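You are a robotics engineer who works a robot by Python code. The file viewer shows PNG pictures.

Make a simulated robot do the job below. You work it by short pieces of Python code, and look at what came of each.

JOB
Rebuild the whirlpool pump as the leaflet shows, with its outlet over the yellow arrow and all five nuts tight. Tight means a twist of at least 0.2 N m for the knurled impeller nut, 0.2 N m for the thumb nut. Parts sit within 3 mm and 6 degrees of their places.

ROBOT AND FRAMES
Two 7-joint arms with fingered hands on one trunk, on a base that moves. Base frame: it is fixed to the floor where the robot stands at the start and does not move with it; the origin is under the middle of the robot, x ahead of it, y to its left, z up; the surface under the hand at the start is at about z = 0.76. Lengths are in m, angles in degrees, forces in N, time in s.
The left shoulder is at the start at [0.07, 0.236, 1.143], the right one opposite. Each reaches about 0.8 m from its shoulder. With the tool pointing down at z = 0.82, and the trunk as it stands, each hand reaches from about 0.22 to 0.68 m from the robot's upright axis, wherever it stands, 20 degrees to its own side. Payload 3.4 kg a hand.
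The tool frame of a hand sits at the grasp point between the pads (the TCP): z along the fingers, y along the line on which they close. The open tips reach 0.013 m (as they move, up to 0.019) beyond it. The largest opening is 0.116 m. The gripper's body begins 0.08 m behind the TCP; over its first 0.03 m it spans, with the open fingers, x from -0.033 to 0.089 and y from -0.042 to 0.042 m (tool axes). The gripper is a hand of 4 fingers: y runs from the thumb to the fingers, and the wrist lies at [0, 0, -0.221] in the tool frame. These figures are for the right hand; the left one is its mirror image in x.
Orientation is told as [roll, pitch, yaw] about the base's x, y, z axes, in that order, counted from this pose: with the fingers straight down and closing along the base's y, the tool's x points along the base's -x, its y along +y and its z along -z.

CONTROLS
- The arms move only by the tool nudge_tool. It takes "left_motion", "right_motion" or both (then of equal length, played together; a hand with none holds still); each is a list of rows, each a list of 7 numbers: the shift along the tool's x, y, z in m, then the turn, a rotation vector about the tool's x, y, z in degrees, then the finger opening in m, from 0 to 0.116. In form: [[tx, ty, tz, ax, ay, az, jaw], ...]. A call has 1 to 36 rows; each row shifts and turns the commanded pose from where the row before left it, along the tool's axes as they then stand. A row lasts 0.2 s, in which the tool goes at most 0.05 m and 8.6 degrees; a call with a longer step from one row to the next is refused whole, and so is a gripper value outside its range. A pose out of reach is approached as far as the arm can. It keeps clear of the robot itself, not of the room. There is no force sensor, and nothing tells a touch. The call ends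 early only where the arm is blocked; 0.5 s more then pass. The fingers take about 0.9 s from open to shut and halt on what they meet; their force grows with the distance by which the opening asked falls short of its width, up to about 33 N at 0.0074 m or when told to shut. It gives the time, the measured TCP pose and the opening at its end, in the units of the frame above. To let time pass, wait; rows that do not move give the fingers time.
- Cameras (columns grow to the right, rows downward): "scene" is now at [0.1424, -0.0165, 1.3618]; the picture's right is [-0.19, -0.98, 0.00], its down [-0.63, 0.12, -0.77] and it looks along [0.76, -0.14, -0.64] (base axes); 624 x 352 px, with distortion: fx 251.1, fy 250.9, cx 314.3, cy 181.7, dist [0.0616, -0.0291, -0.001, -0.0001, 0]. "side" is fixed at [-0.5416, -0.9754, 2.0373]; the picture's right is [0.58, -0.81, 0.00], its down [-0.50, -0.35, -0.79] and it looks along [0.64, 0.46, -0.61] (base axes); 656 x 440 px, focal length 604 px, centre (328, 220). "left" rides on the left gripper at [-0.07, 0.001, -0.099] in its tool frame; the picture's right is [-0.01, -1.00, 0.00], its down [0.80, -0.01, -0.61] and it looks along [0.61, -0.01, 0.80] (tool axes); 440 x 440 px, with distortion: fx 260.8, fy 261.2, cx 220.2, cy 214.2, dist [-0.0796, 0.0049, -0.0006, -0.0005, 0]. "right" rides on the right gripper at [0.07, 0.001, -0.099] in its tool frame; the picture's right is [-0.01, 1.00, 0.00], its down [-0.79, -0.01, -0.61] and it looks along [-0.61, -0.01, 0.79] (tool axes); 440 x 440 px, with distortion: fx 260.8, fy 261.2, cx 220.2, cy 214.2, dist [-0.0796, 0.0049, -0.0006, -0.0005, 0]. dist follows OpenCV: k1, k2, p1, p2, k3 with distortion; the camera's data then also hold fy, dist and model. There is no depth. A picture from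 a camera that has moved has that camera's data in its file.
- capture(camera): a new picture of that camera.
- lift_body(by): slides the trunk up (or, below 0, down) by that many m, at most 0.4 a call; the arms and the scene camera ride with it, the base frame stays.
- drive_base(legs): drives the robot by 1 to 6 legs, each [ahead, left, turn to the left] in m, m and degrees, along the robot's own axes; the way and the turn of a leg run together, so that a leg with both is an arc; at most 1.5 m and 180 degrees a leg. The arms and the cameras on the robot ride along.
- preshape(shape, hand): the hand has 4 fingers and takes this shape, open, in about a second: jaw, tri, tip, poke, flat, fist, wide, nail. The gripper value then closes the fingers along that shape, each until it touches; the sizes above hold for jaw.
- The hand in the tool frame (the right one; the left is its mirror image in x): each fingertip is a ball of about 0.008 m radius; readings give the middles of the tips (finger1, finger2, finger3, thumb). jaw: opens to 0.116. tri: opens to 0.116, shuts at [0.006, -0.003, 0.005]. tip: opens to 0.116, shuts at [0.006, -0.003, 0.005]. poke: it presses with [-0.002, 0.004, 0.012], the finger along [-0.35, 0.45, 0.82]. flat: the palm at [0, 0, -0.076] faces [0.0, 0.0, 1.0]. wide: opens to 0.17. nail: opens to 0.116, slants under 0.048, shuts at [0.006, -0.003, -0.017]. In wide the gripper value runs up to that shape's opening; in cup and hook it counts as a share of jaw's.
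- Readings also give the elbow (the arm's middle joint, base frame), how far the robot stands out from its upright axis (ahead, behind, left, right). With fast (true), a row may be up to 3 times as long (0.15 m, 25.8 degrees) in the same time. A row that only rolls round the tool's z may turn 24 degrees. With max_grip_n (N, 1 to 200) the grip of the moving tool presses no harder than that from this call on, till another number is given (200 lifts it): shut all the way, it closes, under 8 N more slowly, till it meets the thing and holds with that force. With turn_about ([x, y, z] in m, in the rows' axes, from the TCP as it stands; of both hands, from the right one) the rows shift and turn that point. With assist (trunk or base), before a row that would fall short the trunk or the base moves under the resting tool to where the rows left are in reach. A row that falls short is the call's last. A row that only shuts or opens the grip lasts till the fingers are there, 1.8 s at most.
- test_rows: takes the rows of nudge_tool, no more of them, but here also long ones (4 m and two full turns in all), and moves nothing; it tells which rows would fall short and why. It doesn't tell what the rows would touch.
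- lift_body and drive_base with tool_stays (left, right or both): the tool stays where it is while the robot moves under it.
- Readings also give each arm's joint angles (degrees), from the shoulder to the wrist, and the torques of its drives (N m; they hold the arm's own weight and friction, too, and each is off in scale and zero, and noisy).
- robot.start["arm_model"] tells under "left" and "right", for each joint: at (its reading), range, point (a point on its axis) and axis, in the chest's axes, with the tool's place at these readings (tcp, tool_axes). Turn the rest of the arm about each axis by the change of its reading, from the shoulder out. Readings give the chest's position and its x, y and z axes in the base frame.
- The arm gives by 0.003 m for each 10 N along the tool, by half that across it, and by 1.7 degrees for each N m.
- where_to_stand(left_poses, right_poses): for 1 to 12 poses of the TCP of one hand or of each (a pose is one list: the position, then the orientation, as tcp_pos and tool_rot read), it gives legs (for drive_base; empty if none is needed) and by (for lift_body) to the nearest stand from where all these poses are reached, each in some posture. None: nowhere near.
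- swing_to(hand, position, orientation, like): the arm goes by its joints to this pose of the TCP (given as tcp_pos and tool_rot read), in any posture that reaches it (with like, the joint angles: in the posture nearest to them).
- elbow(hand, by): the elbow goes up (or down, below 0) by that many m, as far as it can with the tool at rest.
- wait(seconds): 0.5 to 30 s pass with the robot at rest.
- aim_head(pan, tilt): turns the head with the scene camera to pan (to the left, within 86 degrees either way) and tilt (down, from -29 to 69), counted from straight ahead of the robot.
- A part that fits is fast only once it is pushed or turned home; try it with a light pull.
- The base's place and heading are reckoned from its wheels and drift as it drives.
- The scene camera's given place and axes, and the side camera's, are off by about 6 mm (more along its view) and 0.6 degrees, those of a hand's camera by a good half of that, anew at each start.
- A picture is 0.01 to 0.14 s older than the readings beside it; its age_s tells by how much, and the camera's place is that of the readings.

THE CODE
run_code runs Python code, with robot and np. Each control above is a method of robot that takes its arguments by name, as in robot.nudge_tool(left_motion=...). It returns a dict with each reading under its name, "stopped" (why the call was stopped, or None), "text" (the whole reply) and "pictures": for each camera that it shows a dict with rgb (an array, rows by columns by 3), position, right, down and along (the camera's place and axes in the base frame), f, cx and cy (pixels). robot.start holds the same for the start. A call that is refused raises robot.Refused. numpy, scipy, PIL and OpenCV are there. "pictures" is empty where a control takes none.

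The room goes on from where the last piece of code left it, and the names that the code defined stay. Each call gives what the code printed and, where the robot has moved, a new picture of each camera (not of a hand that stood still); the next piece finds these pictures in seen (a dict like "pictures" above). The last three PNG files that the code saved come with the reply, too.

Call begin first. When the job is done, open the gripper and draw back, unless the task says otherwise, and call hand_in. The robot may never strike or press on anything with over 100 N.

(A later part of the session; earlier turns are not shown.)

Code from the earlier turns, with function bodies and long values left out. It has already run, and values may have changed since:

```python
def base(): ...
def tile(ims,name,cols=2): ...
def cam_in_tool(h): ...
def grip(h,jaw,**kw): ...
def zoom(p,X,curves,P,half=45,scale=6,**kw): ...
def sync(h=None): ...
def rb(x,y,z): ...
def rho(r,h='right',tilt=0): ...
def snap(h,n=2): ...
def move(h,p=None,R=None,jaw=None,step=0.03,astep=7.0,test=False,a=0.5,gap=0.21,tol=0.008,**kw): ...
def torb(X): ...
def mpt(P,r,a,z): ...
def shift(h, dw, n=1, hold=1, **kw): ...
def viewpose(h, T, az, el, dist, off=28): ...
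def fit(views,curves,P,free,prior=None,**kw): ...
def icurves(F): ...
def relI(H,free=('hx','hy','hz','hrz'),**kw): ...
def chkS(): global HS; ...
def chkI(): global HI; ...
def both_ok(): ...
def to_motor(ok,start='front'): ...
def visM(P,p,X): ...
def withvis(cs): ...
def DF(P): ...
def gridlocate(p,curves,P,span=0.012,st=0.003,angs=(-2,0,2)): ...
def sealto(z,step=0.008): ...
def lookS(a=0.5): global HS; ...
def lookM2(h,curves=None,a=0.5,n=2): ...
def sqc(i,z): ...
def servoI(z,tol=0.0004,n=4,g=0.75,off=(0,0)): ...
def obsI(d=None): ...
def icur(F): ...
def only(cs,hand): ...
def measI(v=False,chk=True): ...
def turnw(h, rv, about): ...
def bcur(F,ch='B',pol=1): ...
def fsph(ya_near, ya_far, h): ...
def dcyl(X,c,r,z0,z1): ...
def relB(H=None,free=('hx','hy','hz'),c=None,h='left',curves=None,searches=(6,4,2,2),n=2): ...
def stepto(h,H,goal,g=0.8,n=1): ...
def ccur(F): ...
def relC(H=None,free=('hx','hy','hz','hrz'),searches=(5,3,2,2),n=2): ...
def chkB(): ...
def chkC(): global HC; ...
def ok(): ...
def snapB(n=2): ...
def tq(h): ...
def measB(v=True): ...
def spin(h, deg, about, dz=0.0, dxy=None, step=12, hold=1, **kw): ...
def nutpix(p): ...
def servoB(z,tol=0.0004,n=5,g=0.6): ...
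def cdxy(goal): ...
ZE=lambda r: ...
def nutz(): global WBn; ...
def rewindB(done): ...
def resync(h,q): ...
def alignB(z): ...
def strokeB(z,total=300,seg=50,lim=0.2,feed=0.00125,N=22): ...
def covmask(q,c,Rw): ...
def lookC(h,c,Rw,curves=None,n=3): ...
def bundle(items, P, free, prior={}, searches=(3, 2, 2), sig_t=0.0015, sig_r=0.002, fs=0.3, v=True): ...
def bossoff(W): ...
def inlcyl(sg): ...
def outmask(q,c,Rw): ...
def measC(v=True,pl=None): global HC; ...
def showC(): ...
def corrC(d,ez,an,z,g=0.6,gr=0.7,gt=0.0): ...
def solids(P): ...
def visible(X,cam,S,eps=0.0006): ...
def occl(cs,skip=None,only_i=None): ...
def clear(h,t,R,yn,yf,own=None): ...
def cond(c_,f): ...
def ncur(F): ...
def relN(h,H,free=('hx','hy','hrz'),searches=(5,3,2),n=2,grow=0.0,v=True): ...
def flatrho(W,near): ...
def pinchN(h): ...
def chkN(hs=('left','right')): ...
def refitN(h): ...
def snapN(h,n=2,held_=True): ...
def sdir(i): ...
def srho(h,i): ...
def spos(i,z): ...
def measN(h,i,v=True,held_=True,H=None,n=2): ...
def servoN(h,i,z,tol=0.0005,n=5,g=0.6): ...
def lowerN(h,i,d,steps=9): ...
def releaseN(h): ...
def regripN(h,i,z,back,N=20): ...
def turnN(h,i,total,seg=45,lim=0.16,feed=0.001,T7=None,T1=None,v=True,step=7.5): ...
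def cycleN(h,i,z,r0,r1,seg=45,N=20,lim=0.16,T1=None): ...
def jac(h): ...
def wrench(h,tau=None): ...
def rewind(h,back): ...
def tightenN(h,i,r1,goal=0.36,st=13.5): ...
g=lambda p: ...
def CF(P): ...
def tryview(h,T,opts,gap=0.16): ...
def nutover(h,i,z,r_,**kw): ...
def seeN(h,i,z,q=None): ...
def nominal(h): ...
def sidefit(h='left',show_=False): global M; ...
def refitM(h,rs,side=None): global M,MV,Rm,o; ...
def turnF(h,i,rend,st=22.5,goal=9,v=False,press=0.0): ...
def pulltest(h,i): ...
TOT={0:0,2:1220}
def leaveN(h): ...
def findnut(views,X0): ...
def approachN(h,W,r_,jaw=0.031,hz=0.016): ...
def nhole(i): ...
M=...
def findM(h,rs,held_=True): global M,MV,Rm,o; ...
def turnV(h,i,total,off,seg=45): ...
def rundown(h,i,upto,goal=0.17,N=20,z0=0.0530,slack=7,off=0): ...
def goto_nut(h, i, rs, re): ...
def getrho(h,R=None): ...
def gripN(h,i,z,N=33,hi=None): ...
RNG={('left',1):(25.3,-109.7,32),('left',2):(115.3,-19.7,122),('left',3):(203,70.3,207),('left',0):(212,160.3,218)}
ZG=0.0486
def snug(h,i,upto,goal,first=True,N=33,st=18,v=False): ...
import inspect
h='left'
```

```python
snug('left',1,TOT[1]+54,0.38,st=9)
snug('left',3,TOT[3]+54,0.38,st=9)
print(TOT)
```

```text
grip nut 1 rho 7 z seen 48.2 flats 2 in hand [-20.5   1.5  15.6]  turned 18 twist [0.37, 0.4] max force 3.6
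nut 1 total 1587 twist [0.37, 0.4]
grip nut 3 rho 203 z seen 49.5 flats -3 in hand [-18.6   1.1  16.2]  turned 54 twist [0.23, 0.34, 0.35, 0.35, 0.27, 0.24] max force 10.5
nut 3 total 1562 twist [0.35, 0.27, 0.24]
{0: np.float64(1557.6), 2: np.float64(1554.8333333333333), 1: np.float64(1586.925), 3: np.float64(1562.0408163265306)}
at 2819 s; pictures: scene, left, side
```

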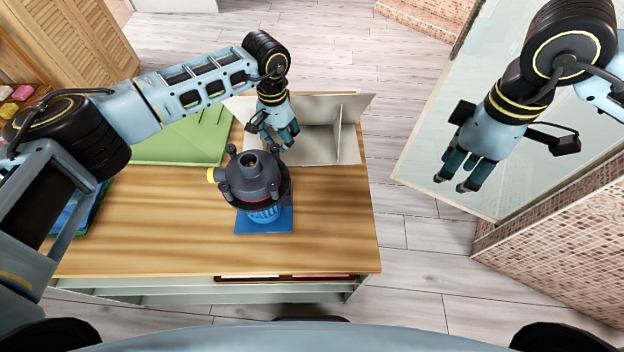

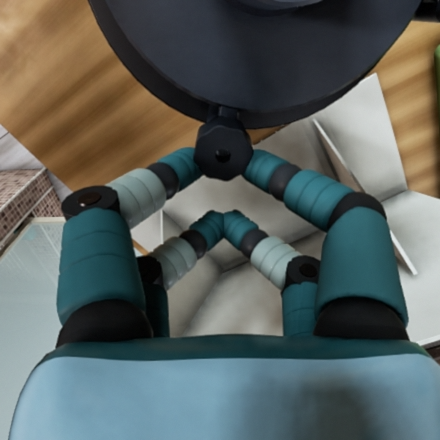

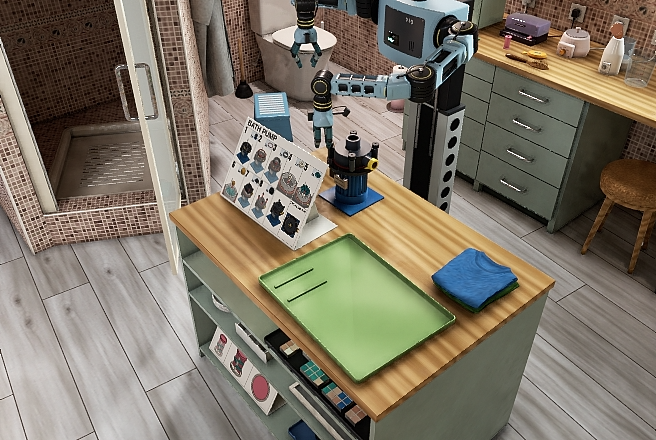

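```python
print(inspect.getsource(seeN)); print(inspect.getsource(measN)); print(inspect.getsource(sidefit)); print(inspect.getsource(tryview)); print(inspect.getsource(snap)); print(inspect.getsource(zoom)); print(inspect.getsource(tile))
h='left'
releaseN(h)
print(seeN(h,3,ZG), seeN.n, seeN.amp)
```

```text
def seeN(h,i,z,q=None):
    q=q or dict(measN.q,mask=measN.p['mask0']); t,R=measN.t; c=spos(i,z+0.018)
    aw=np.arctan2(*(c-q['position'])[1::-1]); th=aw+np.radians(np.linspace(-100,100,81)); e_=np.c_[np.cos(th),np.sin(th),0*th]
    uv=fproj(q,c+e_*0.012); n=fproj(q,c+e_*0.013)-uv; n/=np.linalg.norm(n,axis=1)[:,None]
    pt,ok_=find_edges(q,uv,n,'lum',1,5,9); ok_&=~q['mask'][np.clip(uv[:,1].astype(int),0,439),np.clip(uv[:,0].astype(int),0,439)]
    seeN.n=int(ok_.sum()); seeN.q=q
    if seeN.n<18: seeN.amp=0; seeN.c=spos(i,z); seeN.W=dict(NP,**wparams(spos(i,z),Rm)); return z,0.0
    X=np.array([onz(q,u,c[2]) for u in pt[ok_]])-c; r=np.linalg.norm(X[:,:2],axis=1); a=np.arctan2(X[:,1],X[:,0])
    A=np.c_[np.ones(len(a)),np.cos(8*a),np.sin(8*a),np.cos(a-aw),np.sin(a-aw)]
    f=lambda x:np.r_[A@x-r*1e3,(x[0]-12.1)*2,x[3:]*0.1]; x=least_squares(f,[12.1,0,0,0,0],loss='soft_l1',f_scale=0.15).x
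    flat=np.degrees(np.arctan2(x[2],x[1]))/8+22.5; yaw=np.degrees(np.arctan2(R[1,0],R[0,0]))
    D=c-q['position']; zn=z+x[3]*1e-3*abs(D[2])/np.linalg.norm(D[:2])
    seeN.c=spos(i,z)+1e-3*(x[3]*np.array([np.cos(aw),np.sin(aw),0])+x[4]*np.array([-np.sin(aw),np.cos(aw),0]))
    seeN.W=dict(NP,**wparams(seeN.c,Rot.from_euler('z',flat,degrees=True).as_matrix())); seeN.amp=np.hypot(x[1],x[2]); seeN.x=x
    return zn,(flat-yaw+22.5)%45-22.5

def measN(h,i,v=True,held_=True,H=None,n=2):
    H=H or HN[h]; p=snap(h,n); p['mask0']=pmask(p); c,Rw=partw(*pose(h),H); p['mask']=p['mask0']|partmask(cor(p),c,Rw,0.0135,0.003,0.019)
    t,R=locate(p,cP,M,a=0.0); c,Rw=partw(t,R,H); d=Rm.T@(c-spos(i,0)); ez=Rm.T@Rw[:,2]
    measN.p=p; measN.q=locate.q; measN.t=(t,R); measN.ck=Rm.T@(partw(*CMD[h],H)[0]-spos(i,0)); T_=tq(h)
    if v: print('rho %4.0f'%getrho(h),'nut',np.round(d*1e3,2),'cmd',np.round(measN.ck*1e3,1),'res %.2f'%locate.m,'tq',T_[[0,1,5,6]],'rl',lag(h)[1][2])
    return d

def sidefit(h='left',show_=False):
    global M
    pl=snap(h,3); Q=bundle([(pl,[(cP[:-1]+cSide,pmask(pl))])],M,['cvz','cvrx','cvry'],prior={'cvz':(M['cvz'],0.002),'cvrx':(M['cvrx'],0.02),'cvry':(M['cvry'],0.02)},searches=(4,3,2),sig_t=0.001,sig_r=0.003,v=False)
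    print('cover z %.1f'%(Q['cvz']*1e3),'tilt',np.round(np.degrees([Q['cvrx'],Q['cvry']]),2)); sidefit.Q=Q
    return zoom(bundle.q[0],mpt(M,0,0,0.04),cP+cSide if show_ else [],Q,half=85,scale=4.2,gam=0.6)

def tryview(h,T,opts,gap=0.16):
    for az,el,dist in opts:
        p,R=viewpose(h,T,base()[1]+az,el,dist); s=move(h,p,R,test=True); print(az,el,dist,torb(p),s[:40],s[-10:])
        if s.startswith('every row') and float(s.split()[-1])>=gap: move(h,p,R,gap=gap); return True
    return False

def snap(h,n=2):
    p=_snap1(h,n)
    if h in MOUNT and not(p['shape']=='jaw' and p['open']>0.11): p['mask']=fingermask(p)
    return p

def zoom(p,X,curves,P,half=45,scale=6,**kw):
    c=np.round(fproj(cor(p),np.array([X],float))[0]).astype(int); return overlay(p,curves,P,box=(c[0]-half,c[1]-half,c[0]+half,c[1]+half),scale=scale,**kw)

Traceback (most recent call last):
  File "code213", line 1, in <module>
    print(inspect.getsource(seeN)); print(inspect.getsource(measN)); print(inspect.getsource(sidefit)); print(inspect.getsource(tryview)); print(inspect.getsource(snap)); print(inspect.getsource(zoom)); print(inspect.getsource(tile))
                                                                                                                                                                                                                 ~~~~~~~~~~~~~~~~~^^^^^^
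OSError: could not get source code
at 2819 s; pictures: none, as the robot has not moved
```

```python
h='left'
releaseN(h); nominal(h)
d=measN(h,3); print(seeN(h,3,ZG), seeN.n, seeN.amp, seeN.x, getrho(h))
from PIL import Image
im=measN.p['rgb']; a=(np.clip(im/255.,0,1)**0.55*255).astype(np.uint8)
Image.fromarray(a[80:240,145:305]).resize((800,800),Image.BICUBIC).save('n3.png')
```

```text
rho  149 nut [ 3.23  1.37 45.41] cmd [ 1.1  1.6 48.1] res 0.13 tq [13.39  0.16 -0.07 -0.01] rl -0.1
(np.float64(0.047497781560940214), np.float64(-11.150304553856571)) 70 0.4248772285291067 [12.1775 -0.1882  0.3809 -0.5708  0.2441] 148.9
at 2821 s; pictures: scene, left, side, n3.png
```

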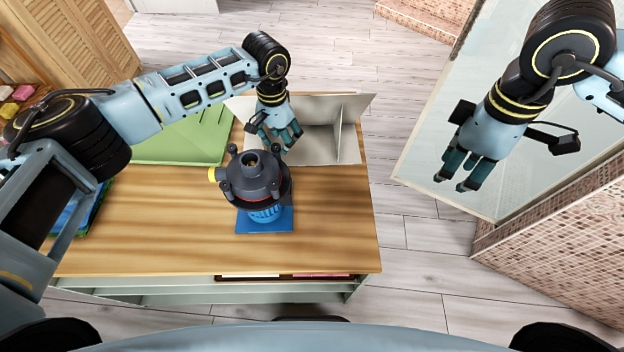

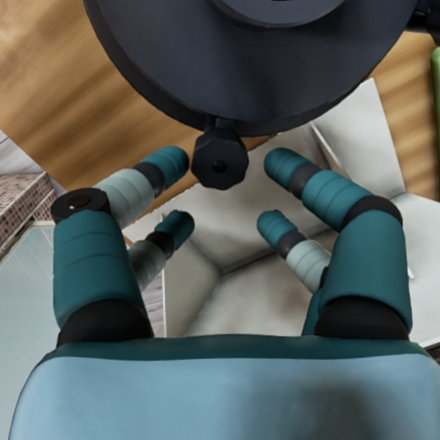

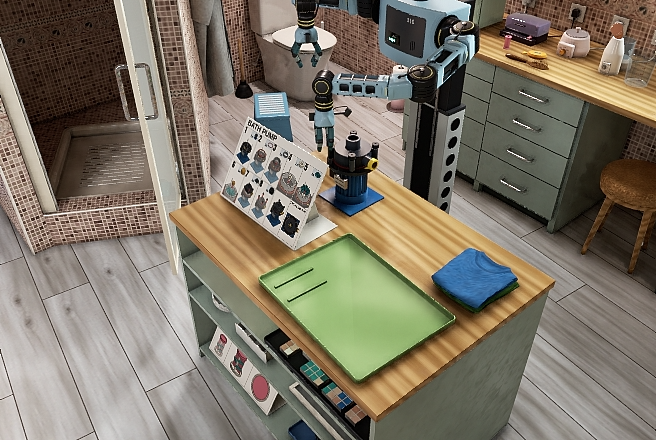

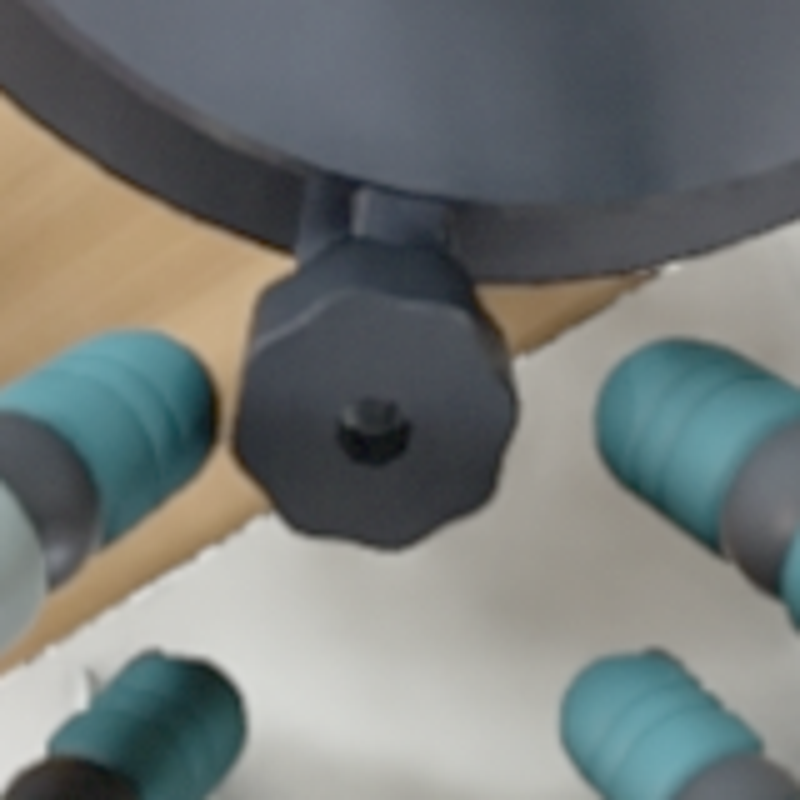

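```python
TOT[3]=1508+17
h='left'
sync(h); shift(h,[0,0,0.004],n=1)
rewind(h,183-getrho(h))
gripN(h,3,ZG,N=33,hi=207); r0=getrho(h)
turnF(h,3,getrho(h)-24,st=6,goal=0.42,v=True)
releaseN(h); nominal(h); d=measN(h,3); zn,da=seeN(h,3,ZG); print('flats before',r0,'after',getrho(h)+da, zn)
```

```text
grip nut 3 rho 183 z seen 48.6 flats -1 in hand [-18.2   0.9  15.3] 
  rho 177 force [-2.   0.8  4.5] twist 0.10 J7 -0.13 rl 0.3
  rho 171 force [0.5 0.1 4.7] twist 0.24 J7 -0.27 rl 0.4
  rho 166 force [0.7 1.6 1.2] twist 0.34 J7 -0.35 rl 0.7
  rho 160 force [1.2 0.9 0.4] twist 0.35 J7 -0.37 rl 0.9 turned 24 twist [0.1, 0.24, 0.34, 0.35] max force 4.7
rho  159 nut [-1.29  0.47 47.53] cmd [ 0.3  1.7 44.4] res 0.18 tq [12.76 -0.28 -0.14 -0.09] rl 0.1
flats before 183.0 after 177.44763477266946 0.04772889392459848
at 2835 s; pictures: scene, left, side
```

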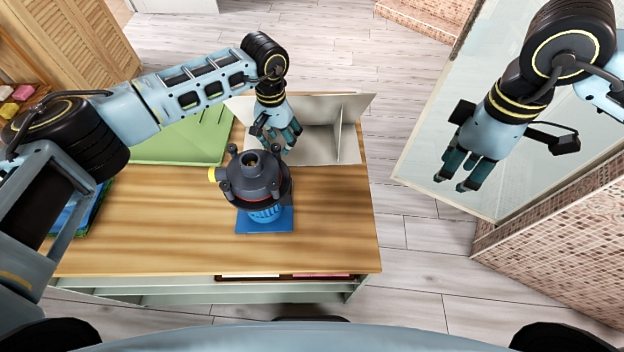

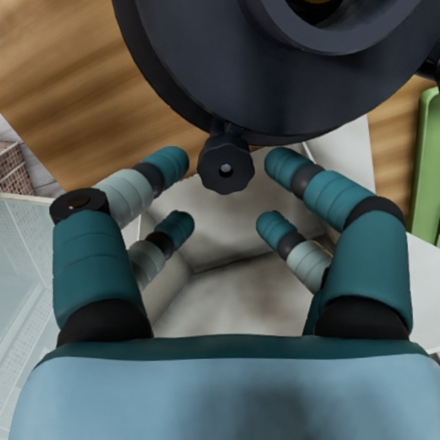

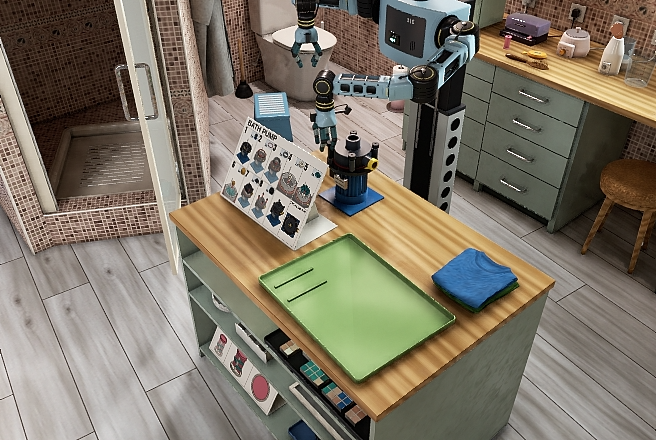

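```python
def chk(h,i,deg=18):
    r0,r1,hi=RNG[h,i]
    goto_nut(h,i,r0,r1); gripN(h,i,ZG,N=33,hi=hi); ra=getrho(h)
    if ra-r1<deg:
        releaseN(h); rewind(h,min(45,hi-ra)); gripN(h,i,ZG,N=33,hi=hi+8); ra=getrho(h)
    turnF(h,i,getrho(h)-deg,st=6,goal=0.38,v=True)
    releaseN(h); nominal(h); d=measN(h,i,v=False); zn,da=seeN(h,i,ZG); print('nut',i,'really turned %.0f'%((ra-(getrho(h)+da)+22.5)%45-22.5),'z %.1f'%(zn*1e3))
chk('left',2)
chk('left',1)
```

```text
grip nut 2 rho 85 z seen 47.5 flats -0 in hand [-18.8   0.4  17.1] 
  rho 79 force [1.7 0.1 0. ] twist 0.11 J7 -0.1 rl 0.08
  rho 73 force [ 0.4 -0.6 -1.1] twist 0.32 J7 -0.33 rl 0.48
  rho 68 force [-0.2 -0.1  1.7] twist 0.48 J7 -0.5 rl 0.58 turned 18 twist [0.11, 0.32, 0.48] max force 1.7
nut 2 really turned 2 z 46.8
grip nut 1 rho 5 z seen 48.5 flats 0 in hand [-18.6   0.3  15.8] 
  rho -0 force [-2.1  1.8  2.3] twist 0.13 J7 -0.19 rl 0.31
  rho -6 force [-0.3  0.1  1.3] twist 0.27 J7 -0.3 rl 0.51
  rho -12 force [ 0.2 -2.1  1.8] twist 0.38 J7 -0.37 rl 0.61 turned 18 twist [0.13, 0.27, 0.38] max force 2.3
nut 1 really turned 2 z 47.7
at 2891 s; pictures: scene, left, side
```

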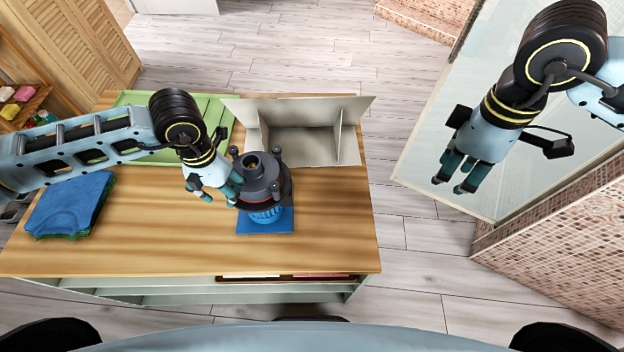

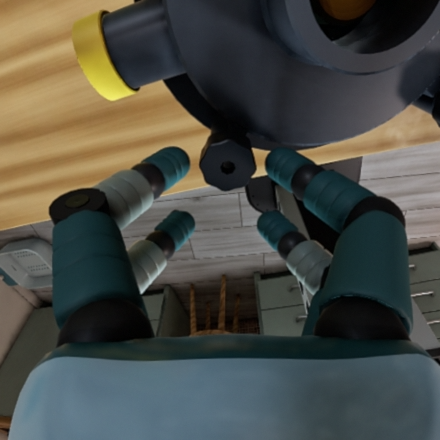

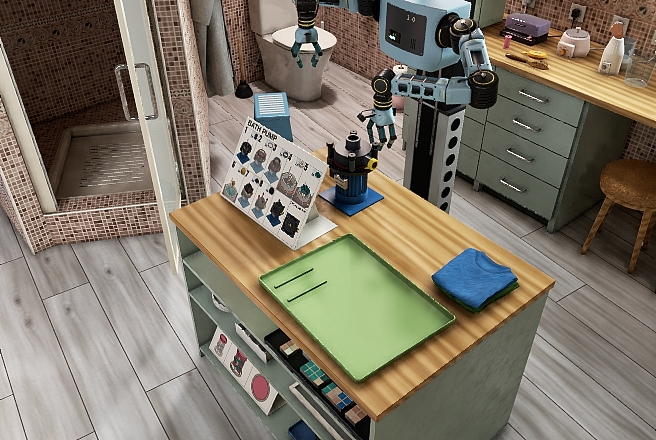

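```python
chk('left',0)
leaveN('left')
```

```text
grip nut 0 rho 200 z seen 48.5 flats 1 in hand [-18.9   0.1  16.5] 
  rho 194 force [ 1.9 -2.1  1.6] twist 0.14 J7 -0.22 rl 0.15
  rho 188 force [-0.  -1.9  0.9] twist 0.37 J7 -0.45 rl 0.45
  rho 182 force [ 2.2 -2.2 -1.8] twist 0.38 J7 -0.45 rl 0.55 turned 18 twist [0.14, 0.37, 0.38] max force 2.2
nut 0 really turned 2 z 47.9
at 2919 s; pictures: scene, left, side
```

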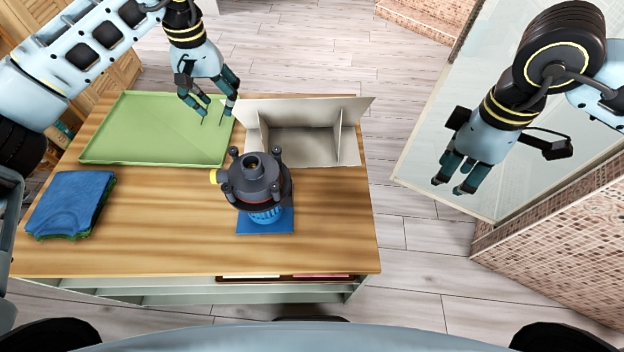

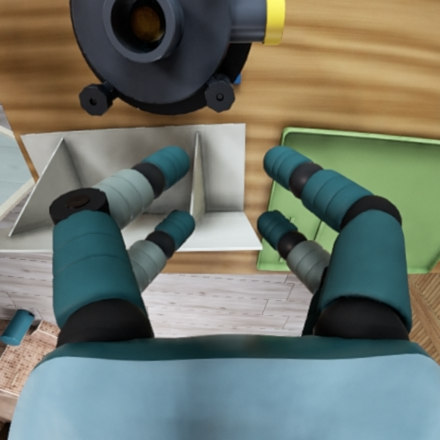

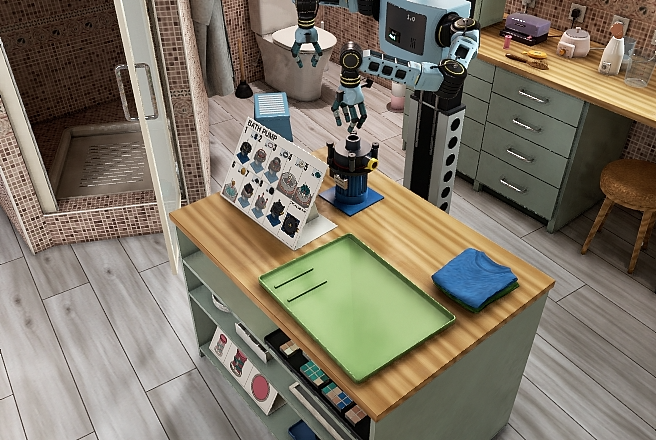

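```python
grip('left',0.116); sync('left')
move('left',rb(0.40,0.36,1.12),rho(160,'left'),gap=0.16)
grip('right',0.116); sync('right')
ok=tryview('right',mpt(M,0,0,0.03),[(70,15,0.35),(70,20,0.37),(75,25,0.38),(65,25,0.38)])
print(ok)
if ok:
    im=sidefit('right'); print(type(im))
    (im if hasattr(im,'save') else Image.fromarray(im)).save('side1.png')
```

```text
move err left [ 0.0049  0.0008 -0.0026] 0.5
70 15 0.35 [ 0.4028 -0.0575  1.0207] every row is in reach gap 0.419  gap 0.419
True
cover z 5.9 tilt [ 0.49 -0.14]
<class 'numpy.ndarray'>
at 2925 s; pictures: scene, right, left, side, side1.png
```

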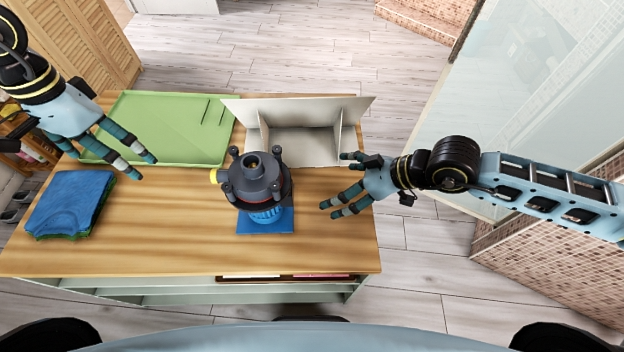

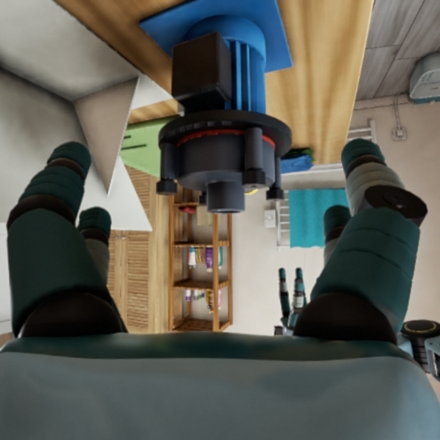

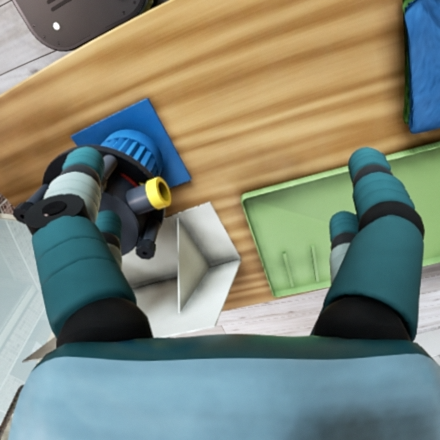

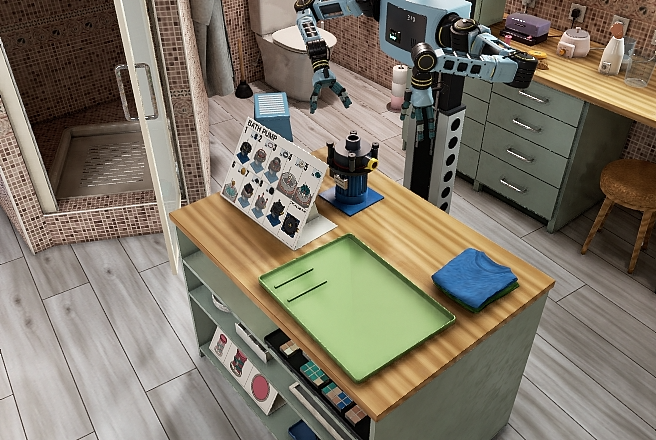

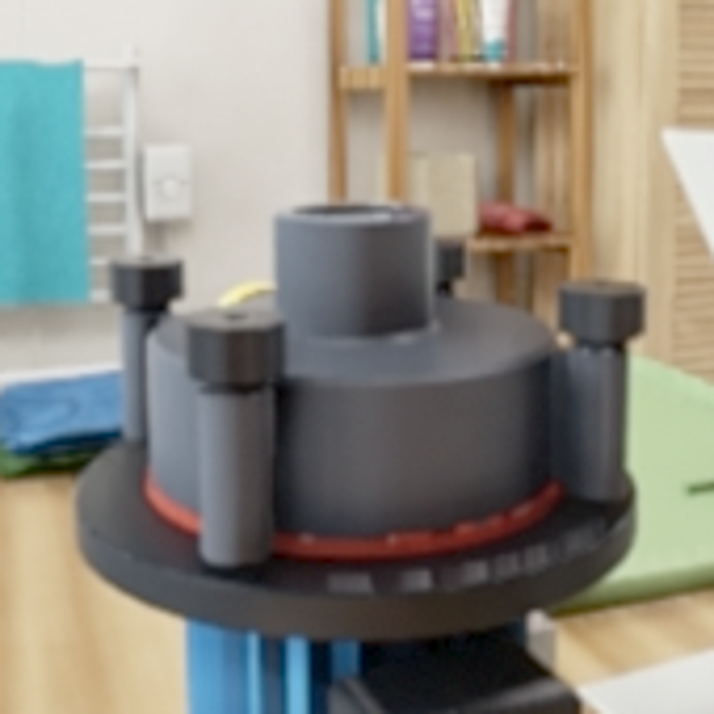

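```python
sync('right'); shift('right',[0,0,0.08],n=5); sync('right')
move('right',rb(0.37,-0.25,1.12),rho(25,'right'),gap=0.16)
sync('left')
ok=tryview('left',mpt(M,0,0,0.0),[(-70,30,0.36),(-70,35,0.36),(-65,40,0.36),(-60,45,0.36)])
print(ok)
p=snap('left',3)
im=zoom(p,mpt(M,0,0,0.0),[],M,half=110,scale=3.6,gam=0.6)
Image.fromarray(im).save('side2.png')
```

```text
-70 30 0.36 [0.4088 0.3272 1.0492] every row is in reach gap 0.578  gap 0.578
True
at 2932 s; pictures: scene, right, left, side, side2.png
```

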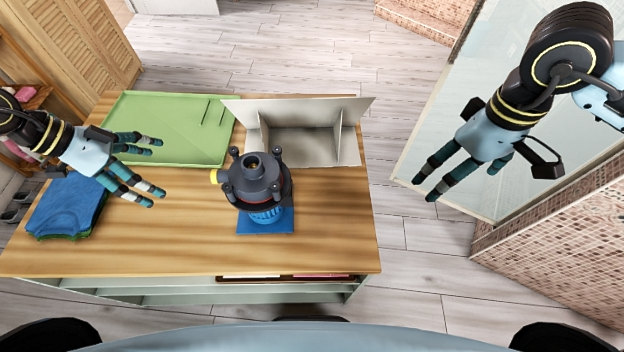

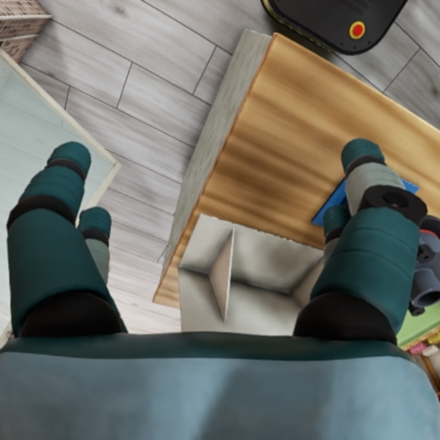

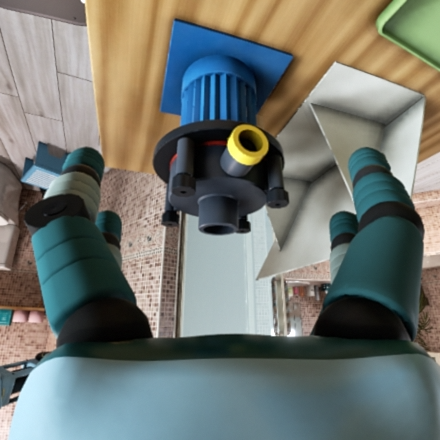

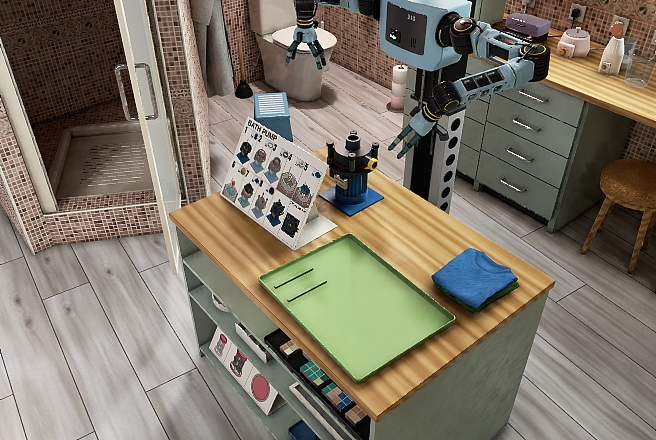

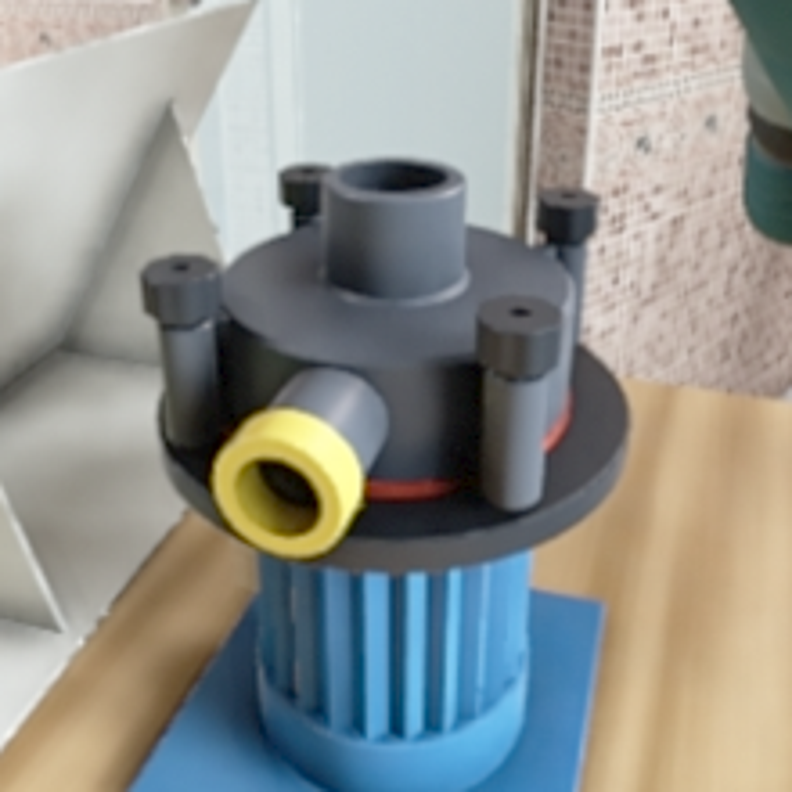

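```python
sync('left')
for az,el,dist in [(-70,12,0.36),(-65,15,0.36),(-60,15,0.36)]:
    p_,R_=viewpose('left',mpt(M,0,0,0.0),base()[1]+az,el,dist); print(az,el,torb(p_), 'cam z', (p_+R_@cam_in_tool('left')[0])[2], move('left',p_,R_,test=True)[:60])
ok=tryview('left',mpt(M,0,0,0.0),[(-70,12,0.36),(-65,15,0.36),(-60,15,0.36)])
print(ok)
p=snap('left',3)
im=zoom(p,mpt(M,0,0,0.0),[],M,half=90,scale=4.4,gam=0.6)
Image.fromarray(im).save('side3.png')
```

```text
-70 12 [0.3984 0.3556 0.9832] cam z 0.9958788151355622 every row is in reach gap 0.580
-65 15 [0.3819 0.3451 0.9948] cam z 1.0142054626780763 every row is in reach gap 0.579
-60 15 [0.3648 0.3364 0.9948] cam z 1.0142054626780763 every row is in reach gap 0.578
-70 12 0.36 [0.3984 0.3556 0.9832] every row is in reach gap 0.580  gap 0.580
True
at 2933 s; pictures: scene, left, side, side3.png
```

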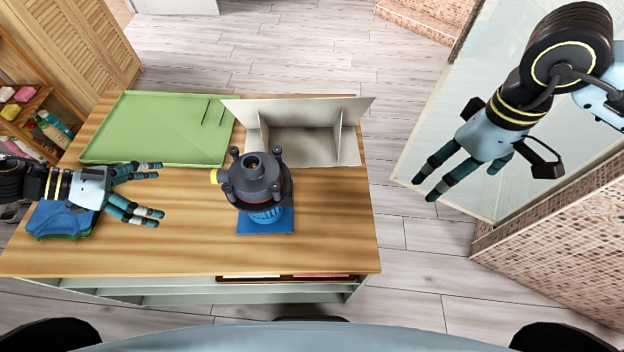

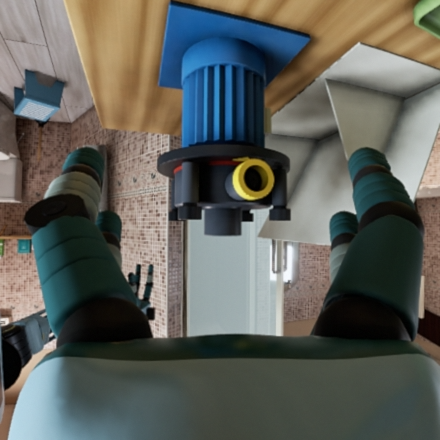

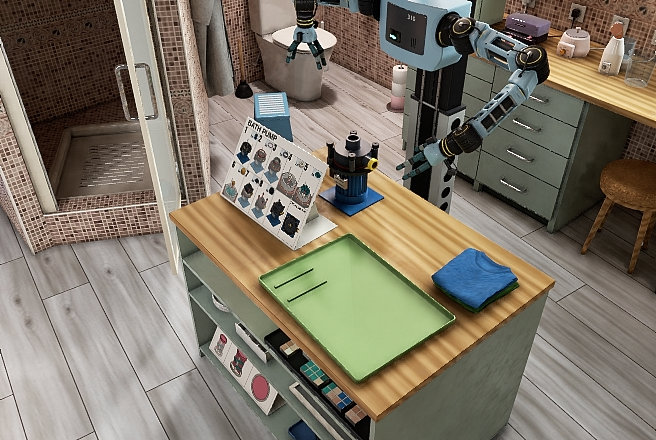

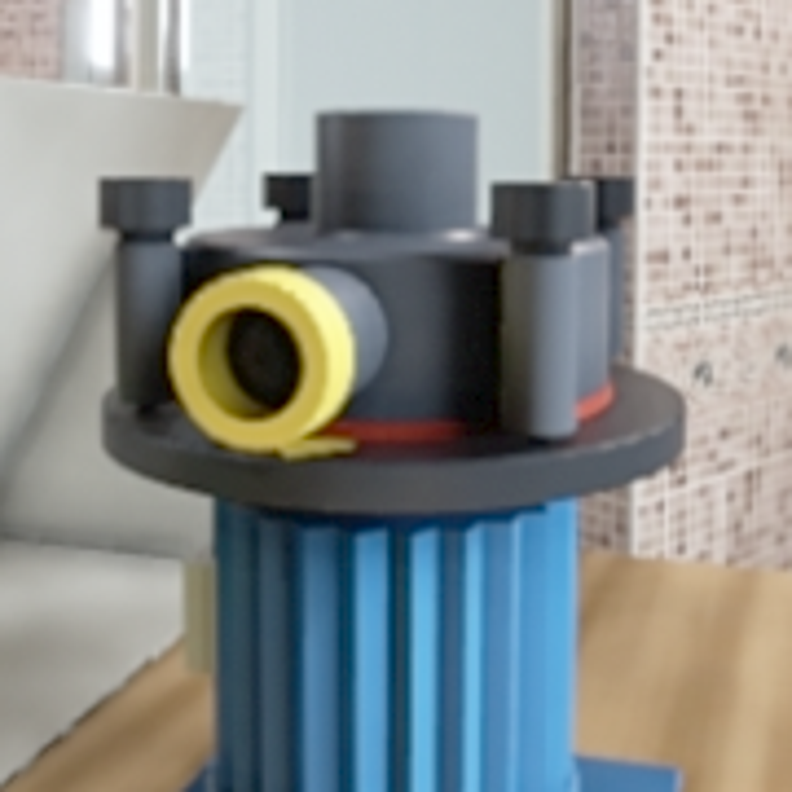

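```python
sync('left'); shift('left',[0,0,0.10],n=6); sync('left')
move('left',rb(0.36,0.36,1.12),rho(160,'left'),gap=0.16)
r=robot.wait(seconds=2); print(r['text'][:900])
a=robot.start['pictures']['side']['rgb']; b=robot.capture(camera='side')['pictures']['side']['rgb']
Image.fromarray(np.concatenate([a,b],1)).save('cmp.png')
d=np.clip(np.abs(a.astype(int)-b.astype(int)).max(2)*3,0,255).astype(np.uint8); Image.fromarray(d).save('diff.png')
```

```text
time_s: 2939.6
left_tcp_pos: [0.9707, -0.2554, 1.1224]
left_tool_rot: [0.1, -0.1, -31.1]
left_opening: 0.1161
left_shape: jaw
left_fingertips: [[-0.0186, 0.0665, 0.0049], [0.0194, 0.0664, 0.0049], [0.0195, -0.066, 0.0046], [-0.019, -0.0666, 0.0053]]
left_joint angles: [59.0, 88.3, -46.4, 123.9, -83.6, 100.9, 105.5]
left_joint torques: [5.23, 4.72, 5.29, 0.41, -0.04, -0.07, -0.04]
left_elbow: [1.1979, -0.451, 1.2815]
right_tcp_pos: [1.0796, 0.3455, 1.117]
right_tool_rot: [0.0, 0.3, -165.8]
right_opening: 0.116
right_shape: jaw
right_fingertips: [[0.0189, 0.0651, 0.0063], [-0.0189, 0.066, 0.005], [-0.0188, -0.0664, 0.0052], [0.0181, -0.0658, 0.005]]
right_joint angles: [80.5, 71.3, -68.0, 128.3, -84.2, 102.1, 122.2]
right_joint torques: [9.52, 0.2, 5.34, -1.77, 0.05, 0.12, -0.28]
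right_elbow: [1.304, 0.5408, 1.275]
trunk travel left (down, up): [-0.789, 0.151]
robot x, y, heading: [1.3942,
at 2940 s; pictures: scene, left, side, cmp.png, diff.png
```

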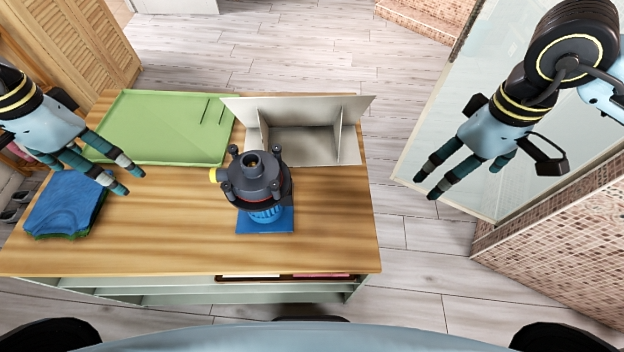

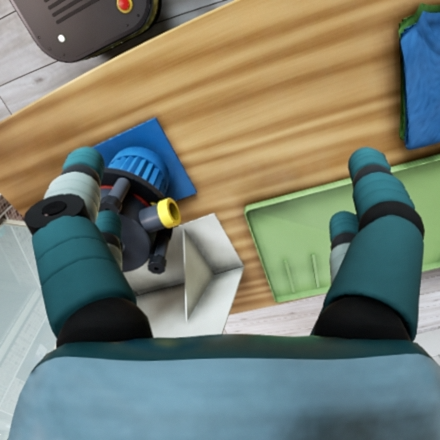

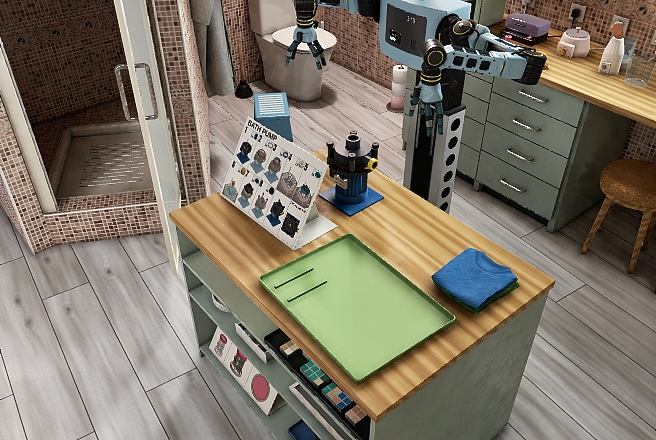

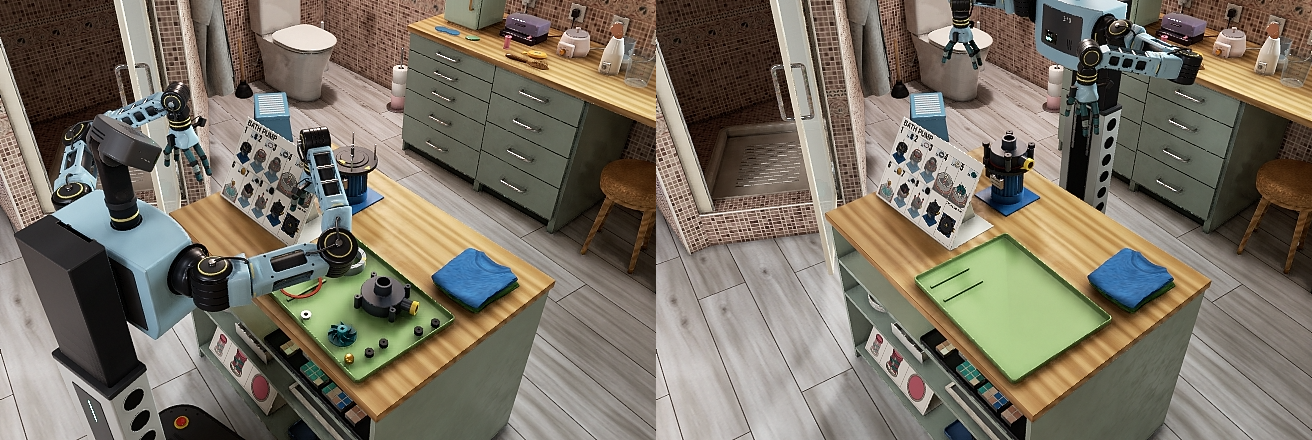

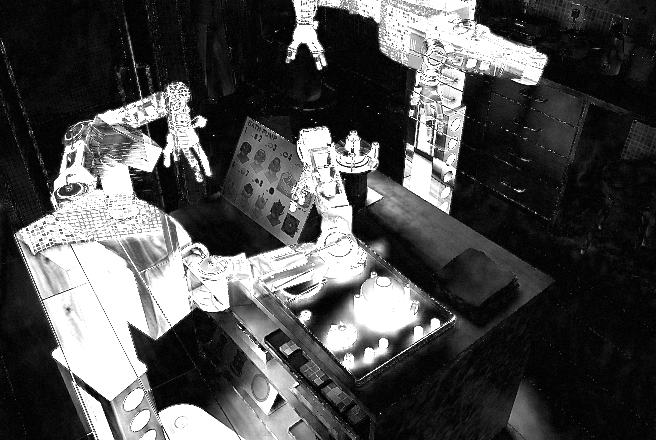

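Request:
hand_in()

```text
Handed in.
```

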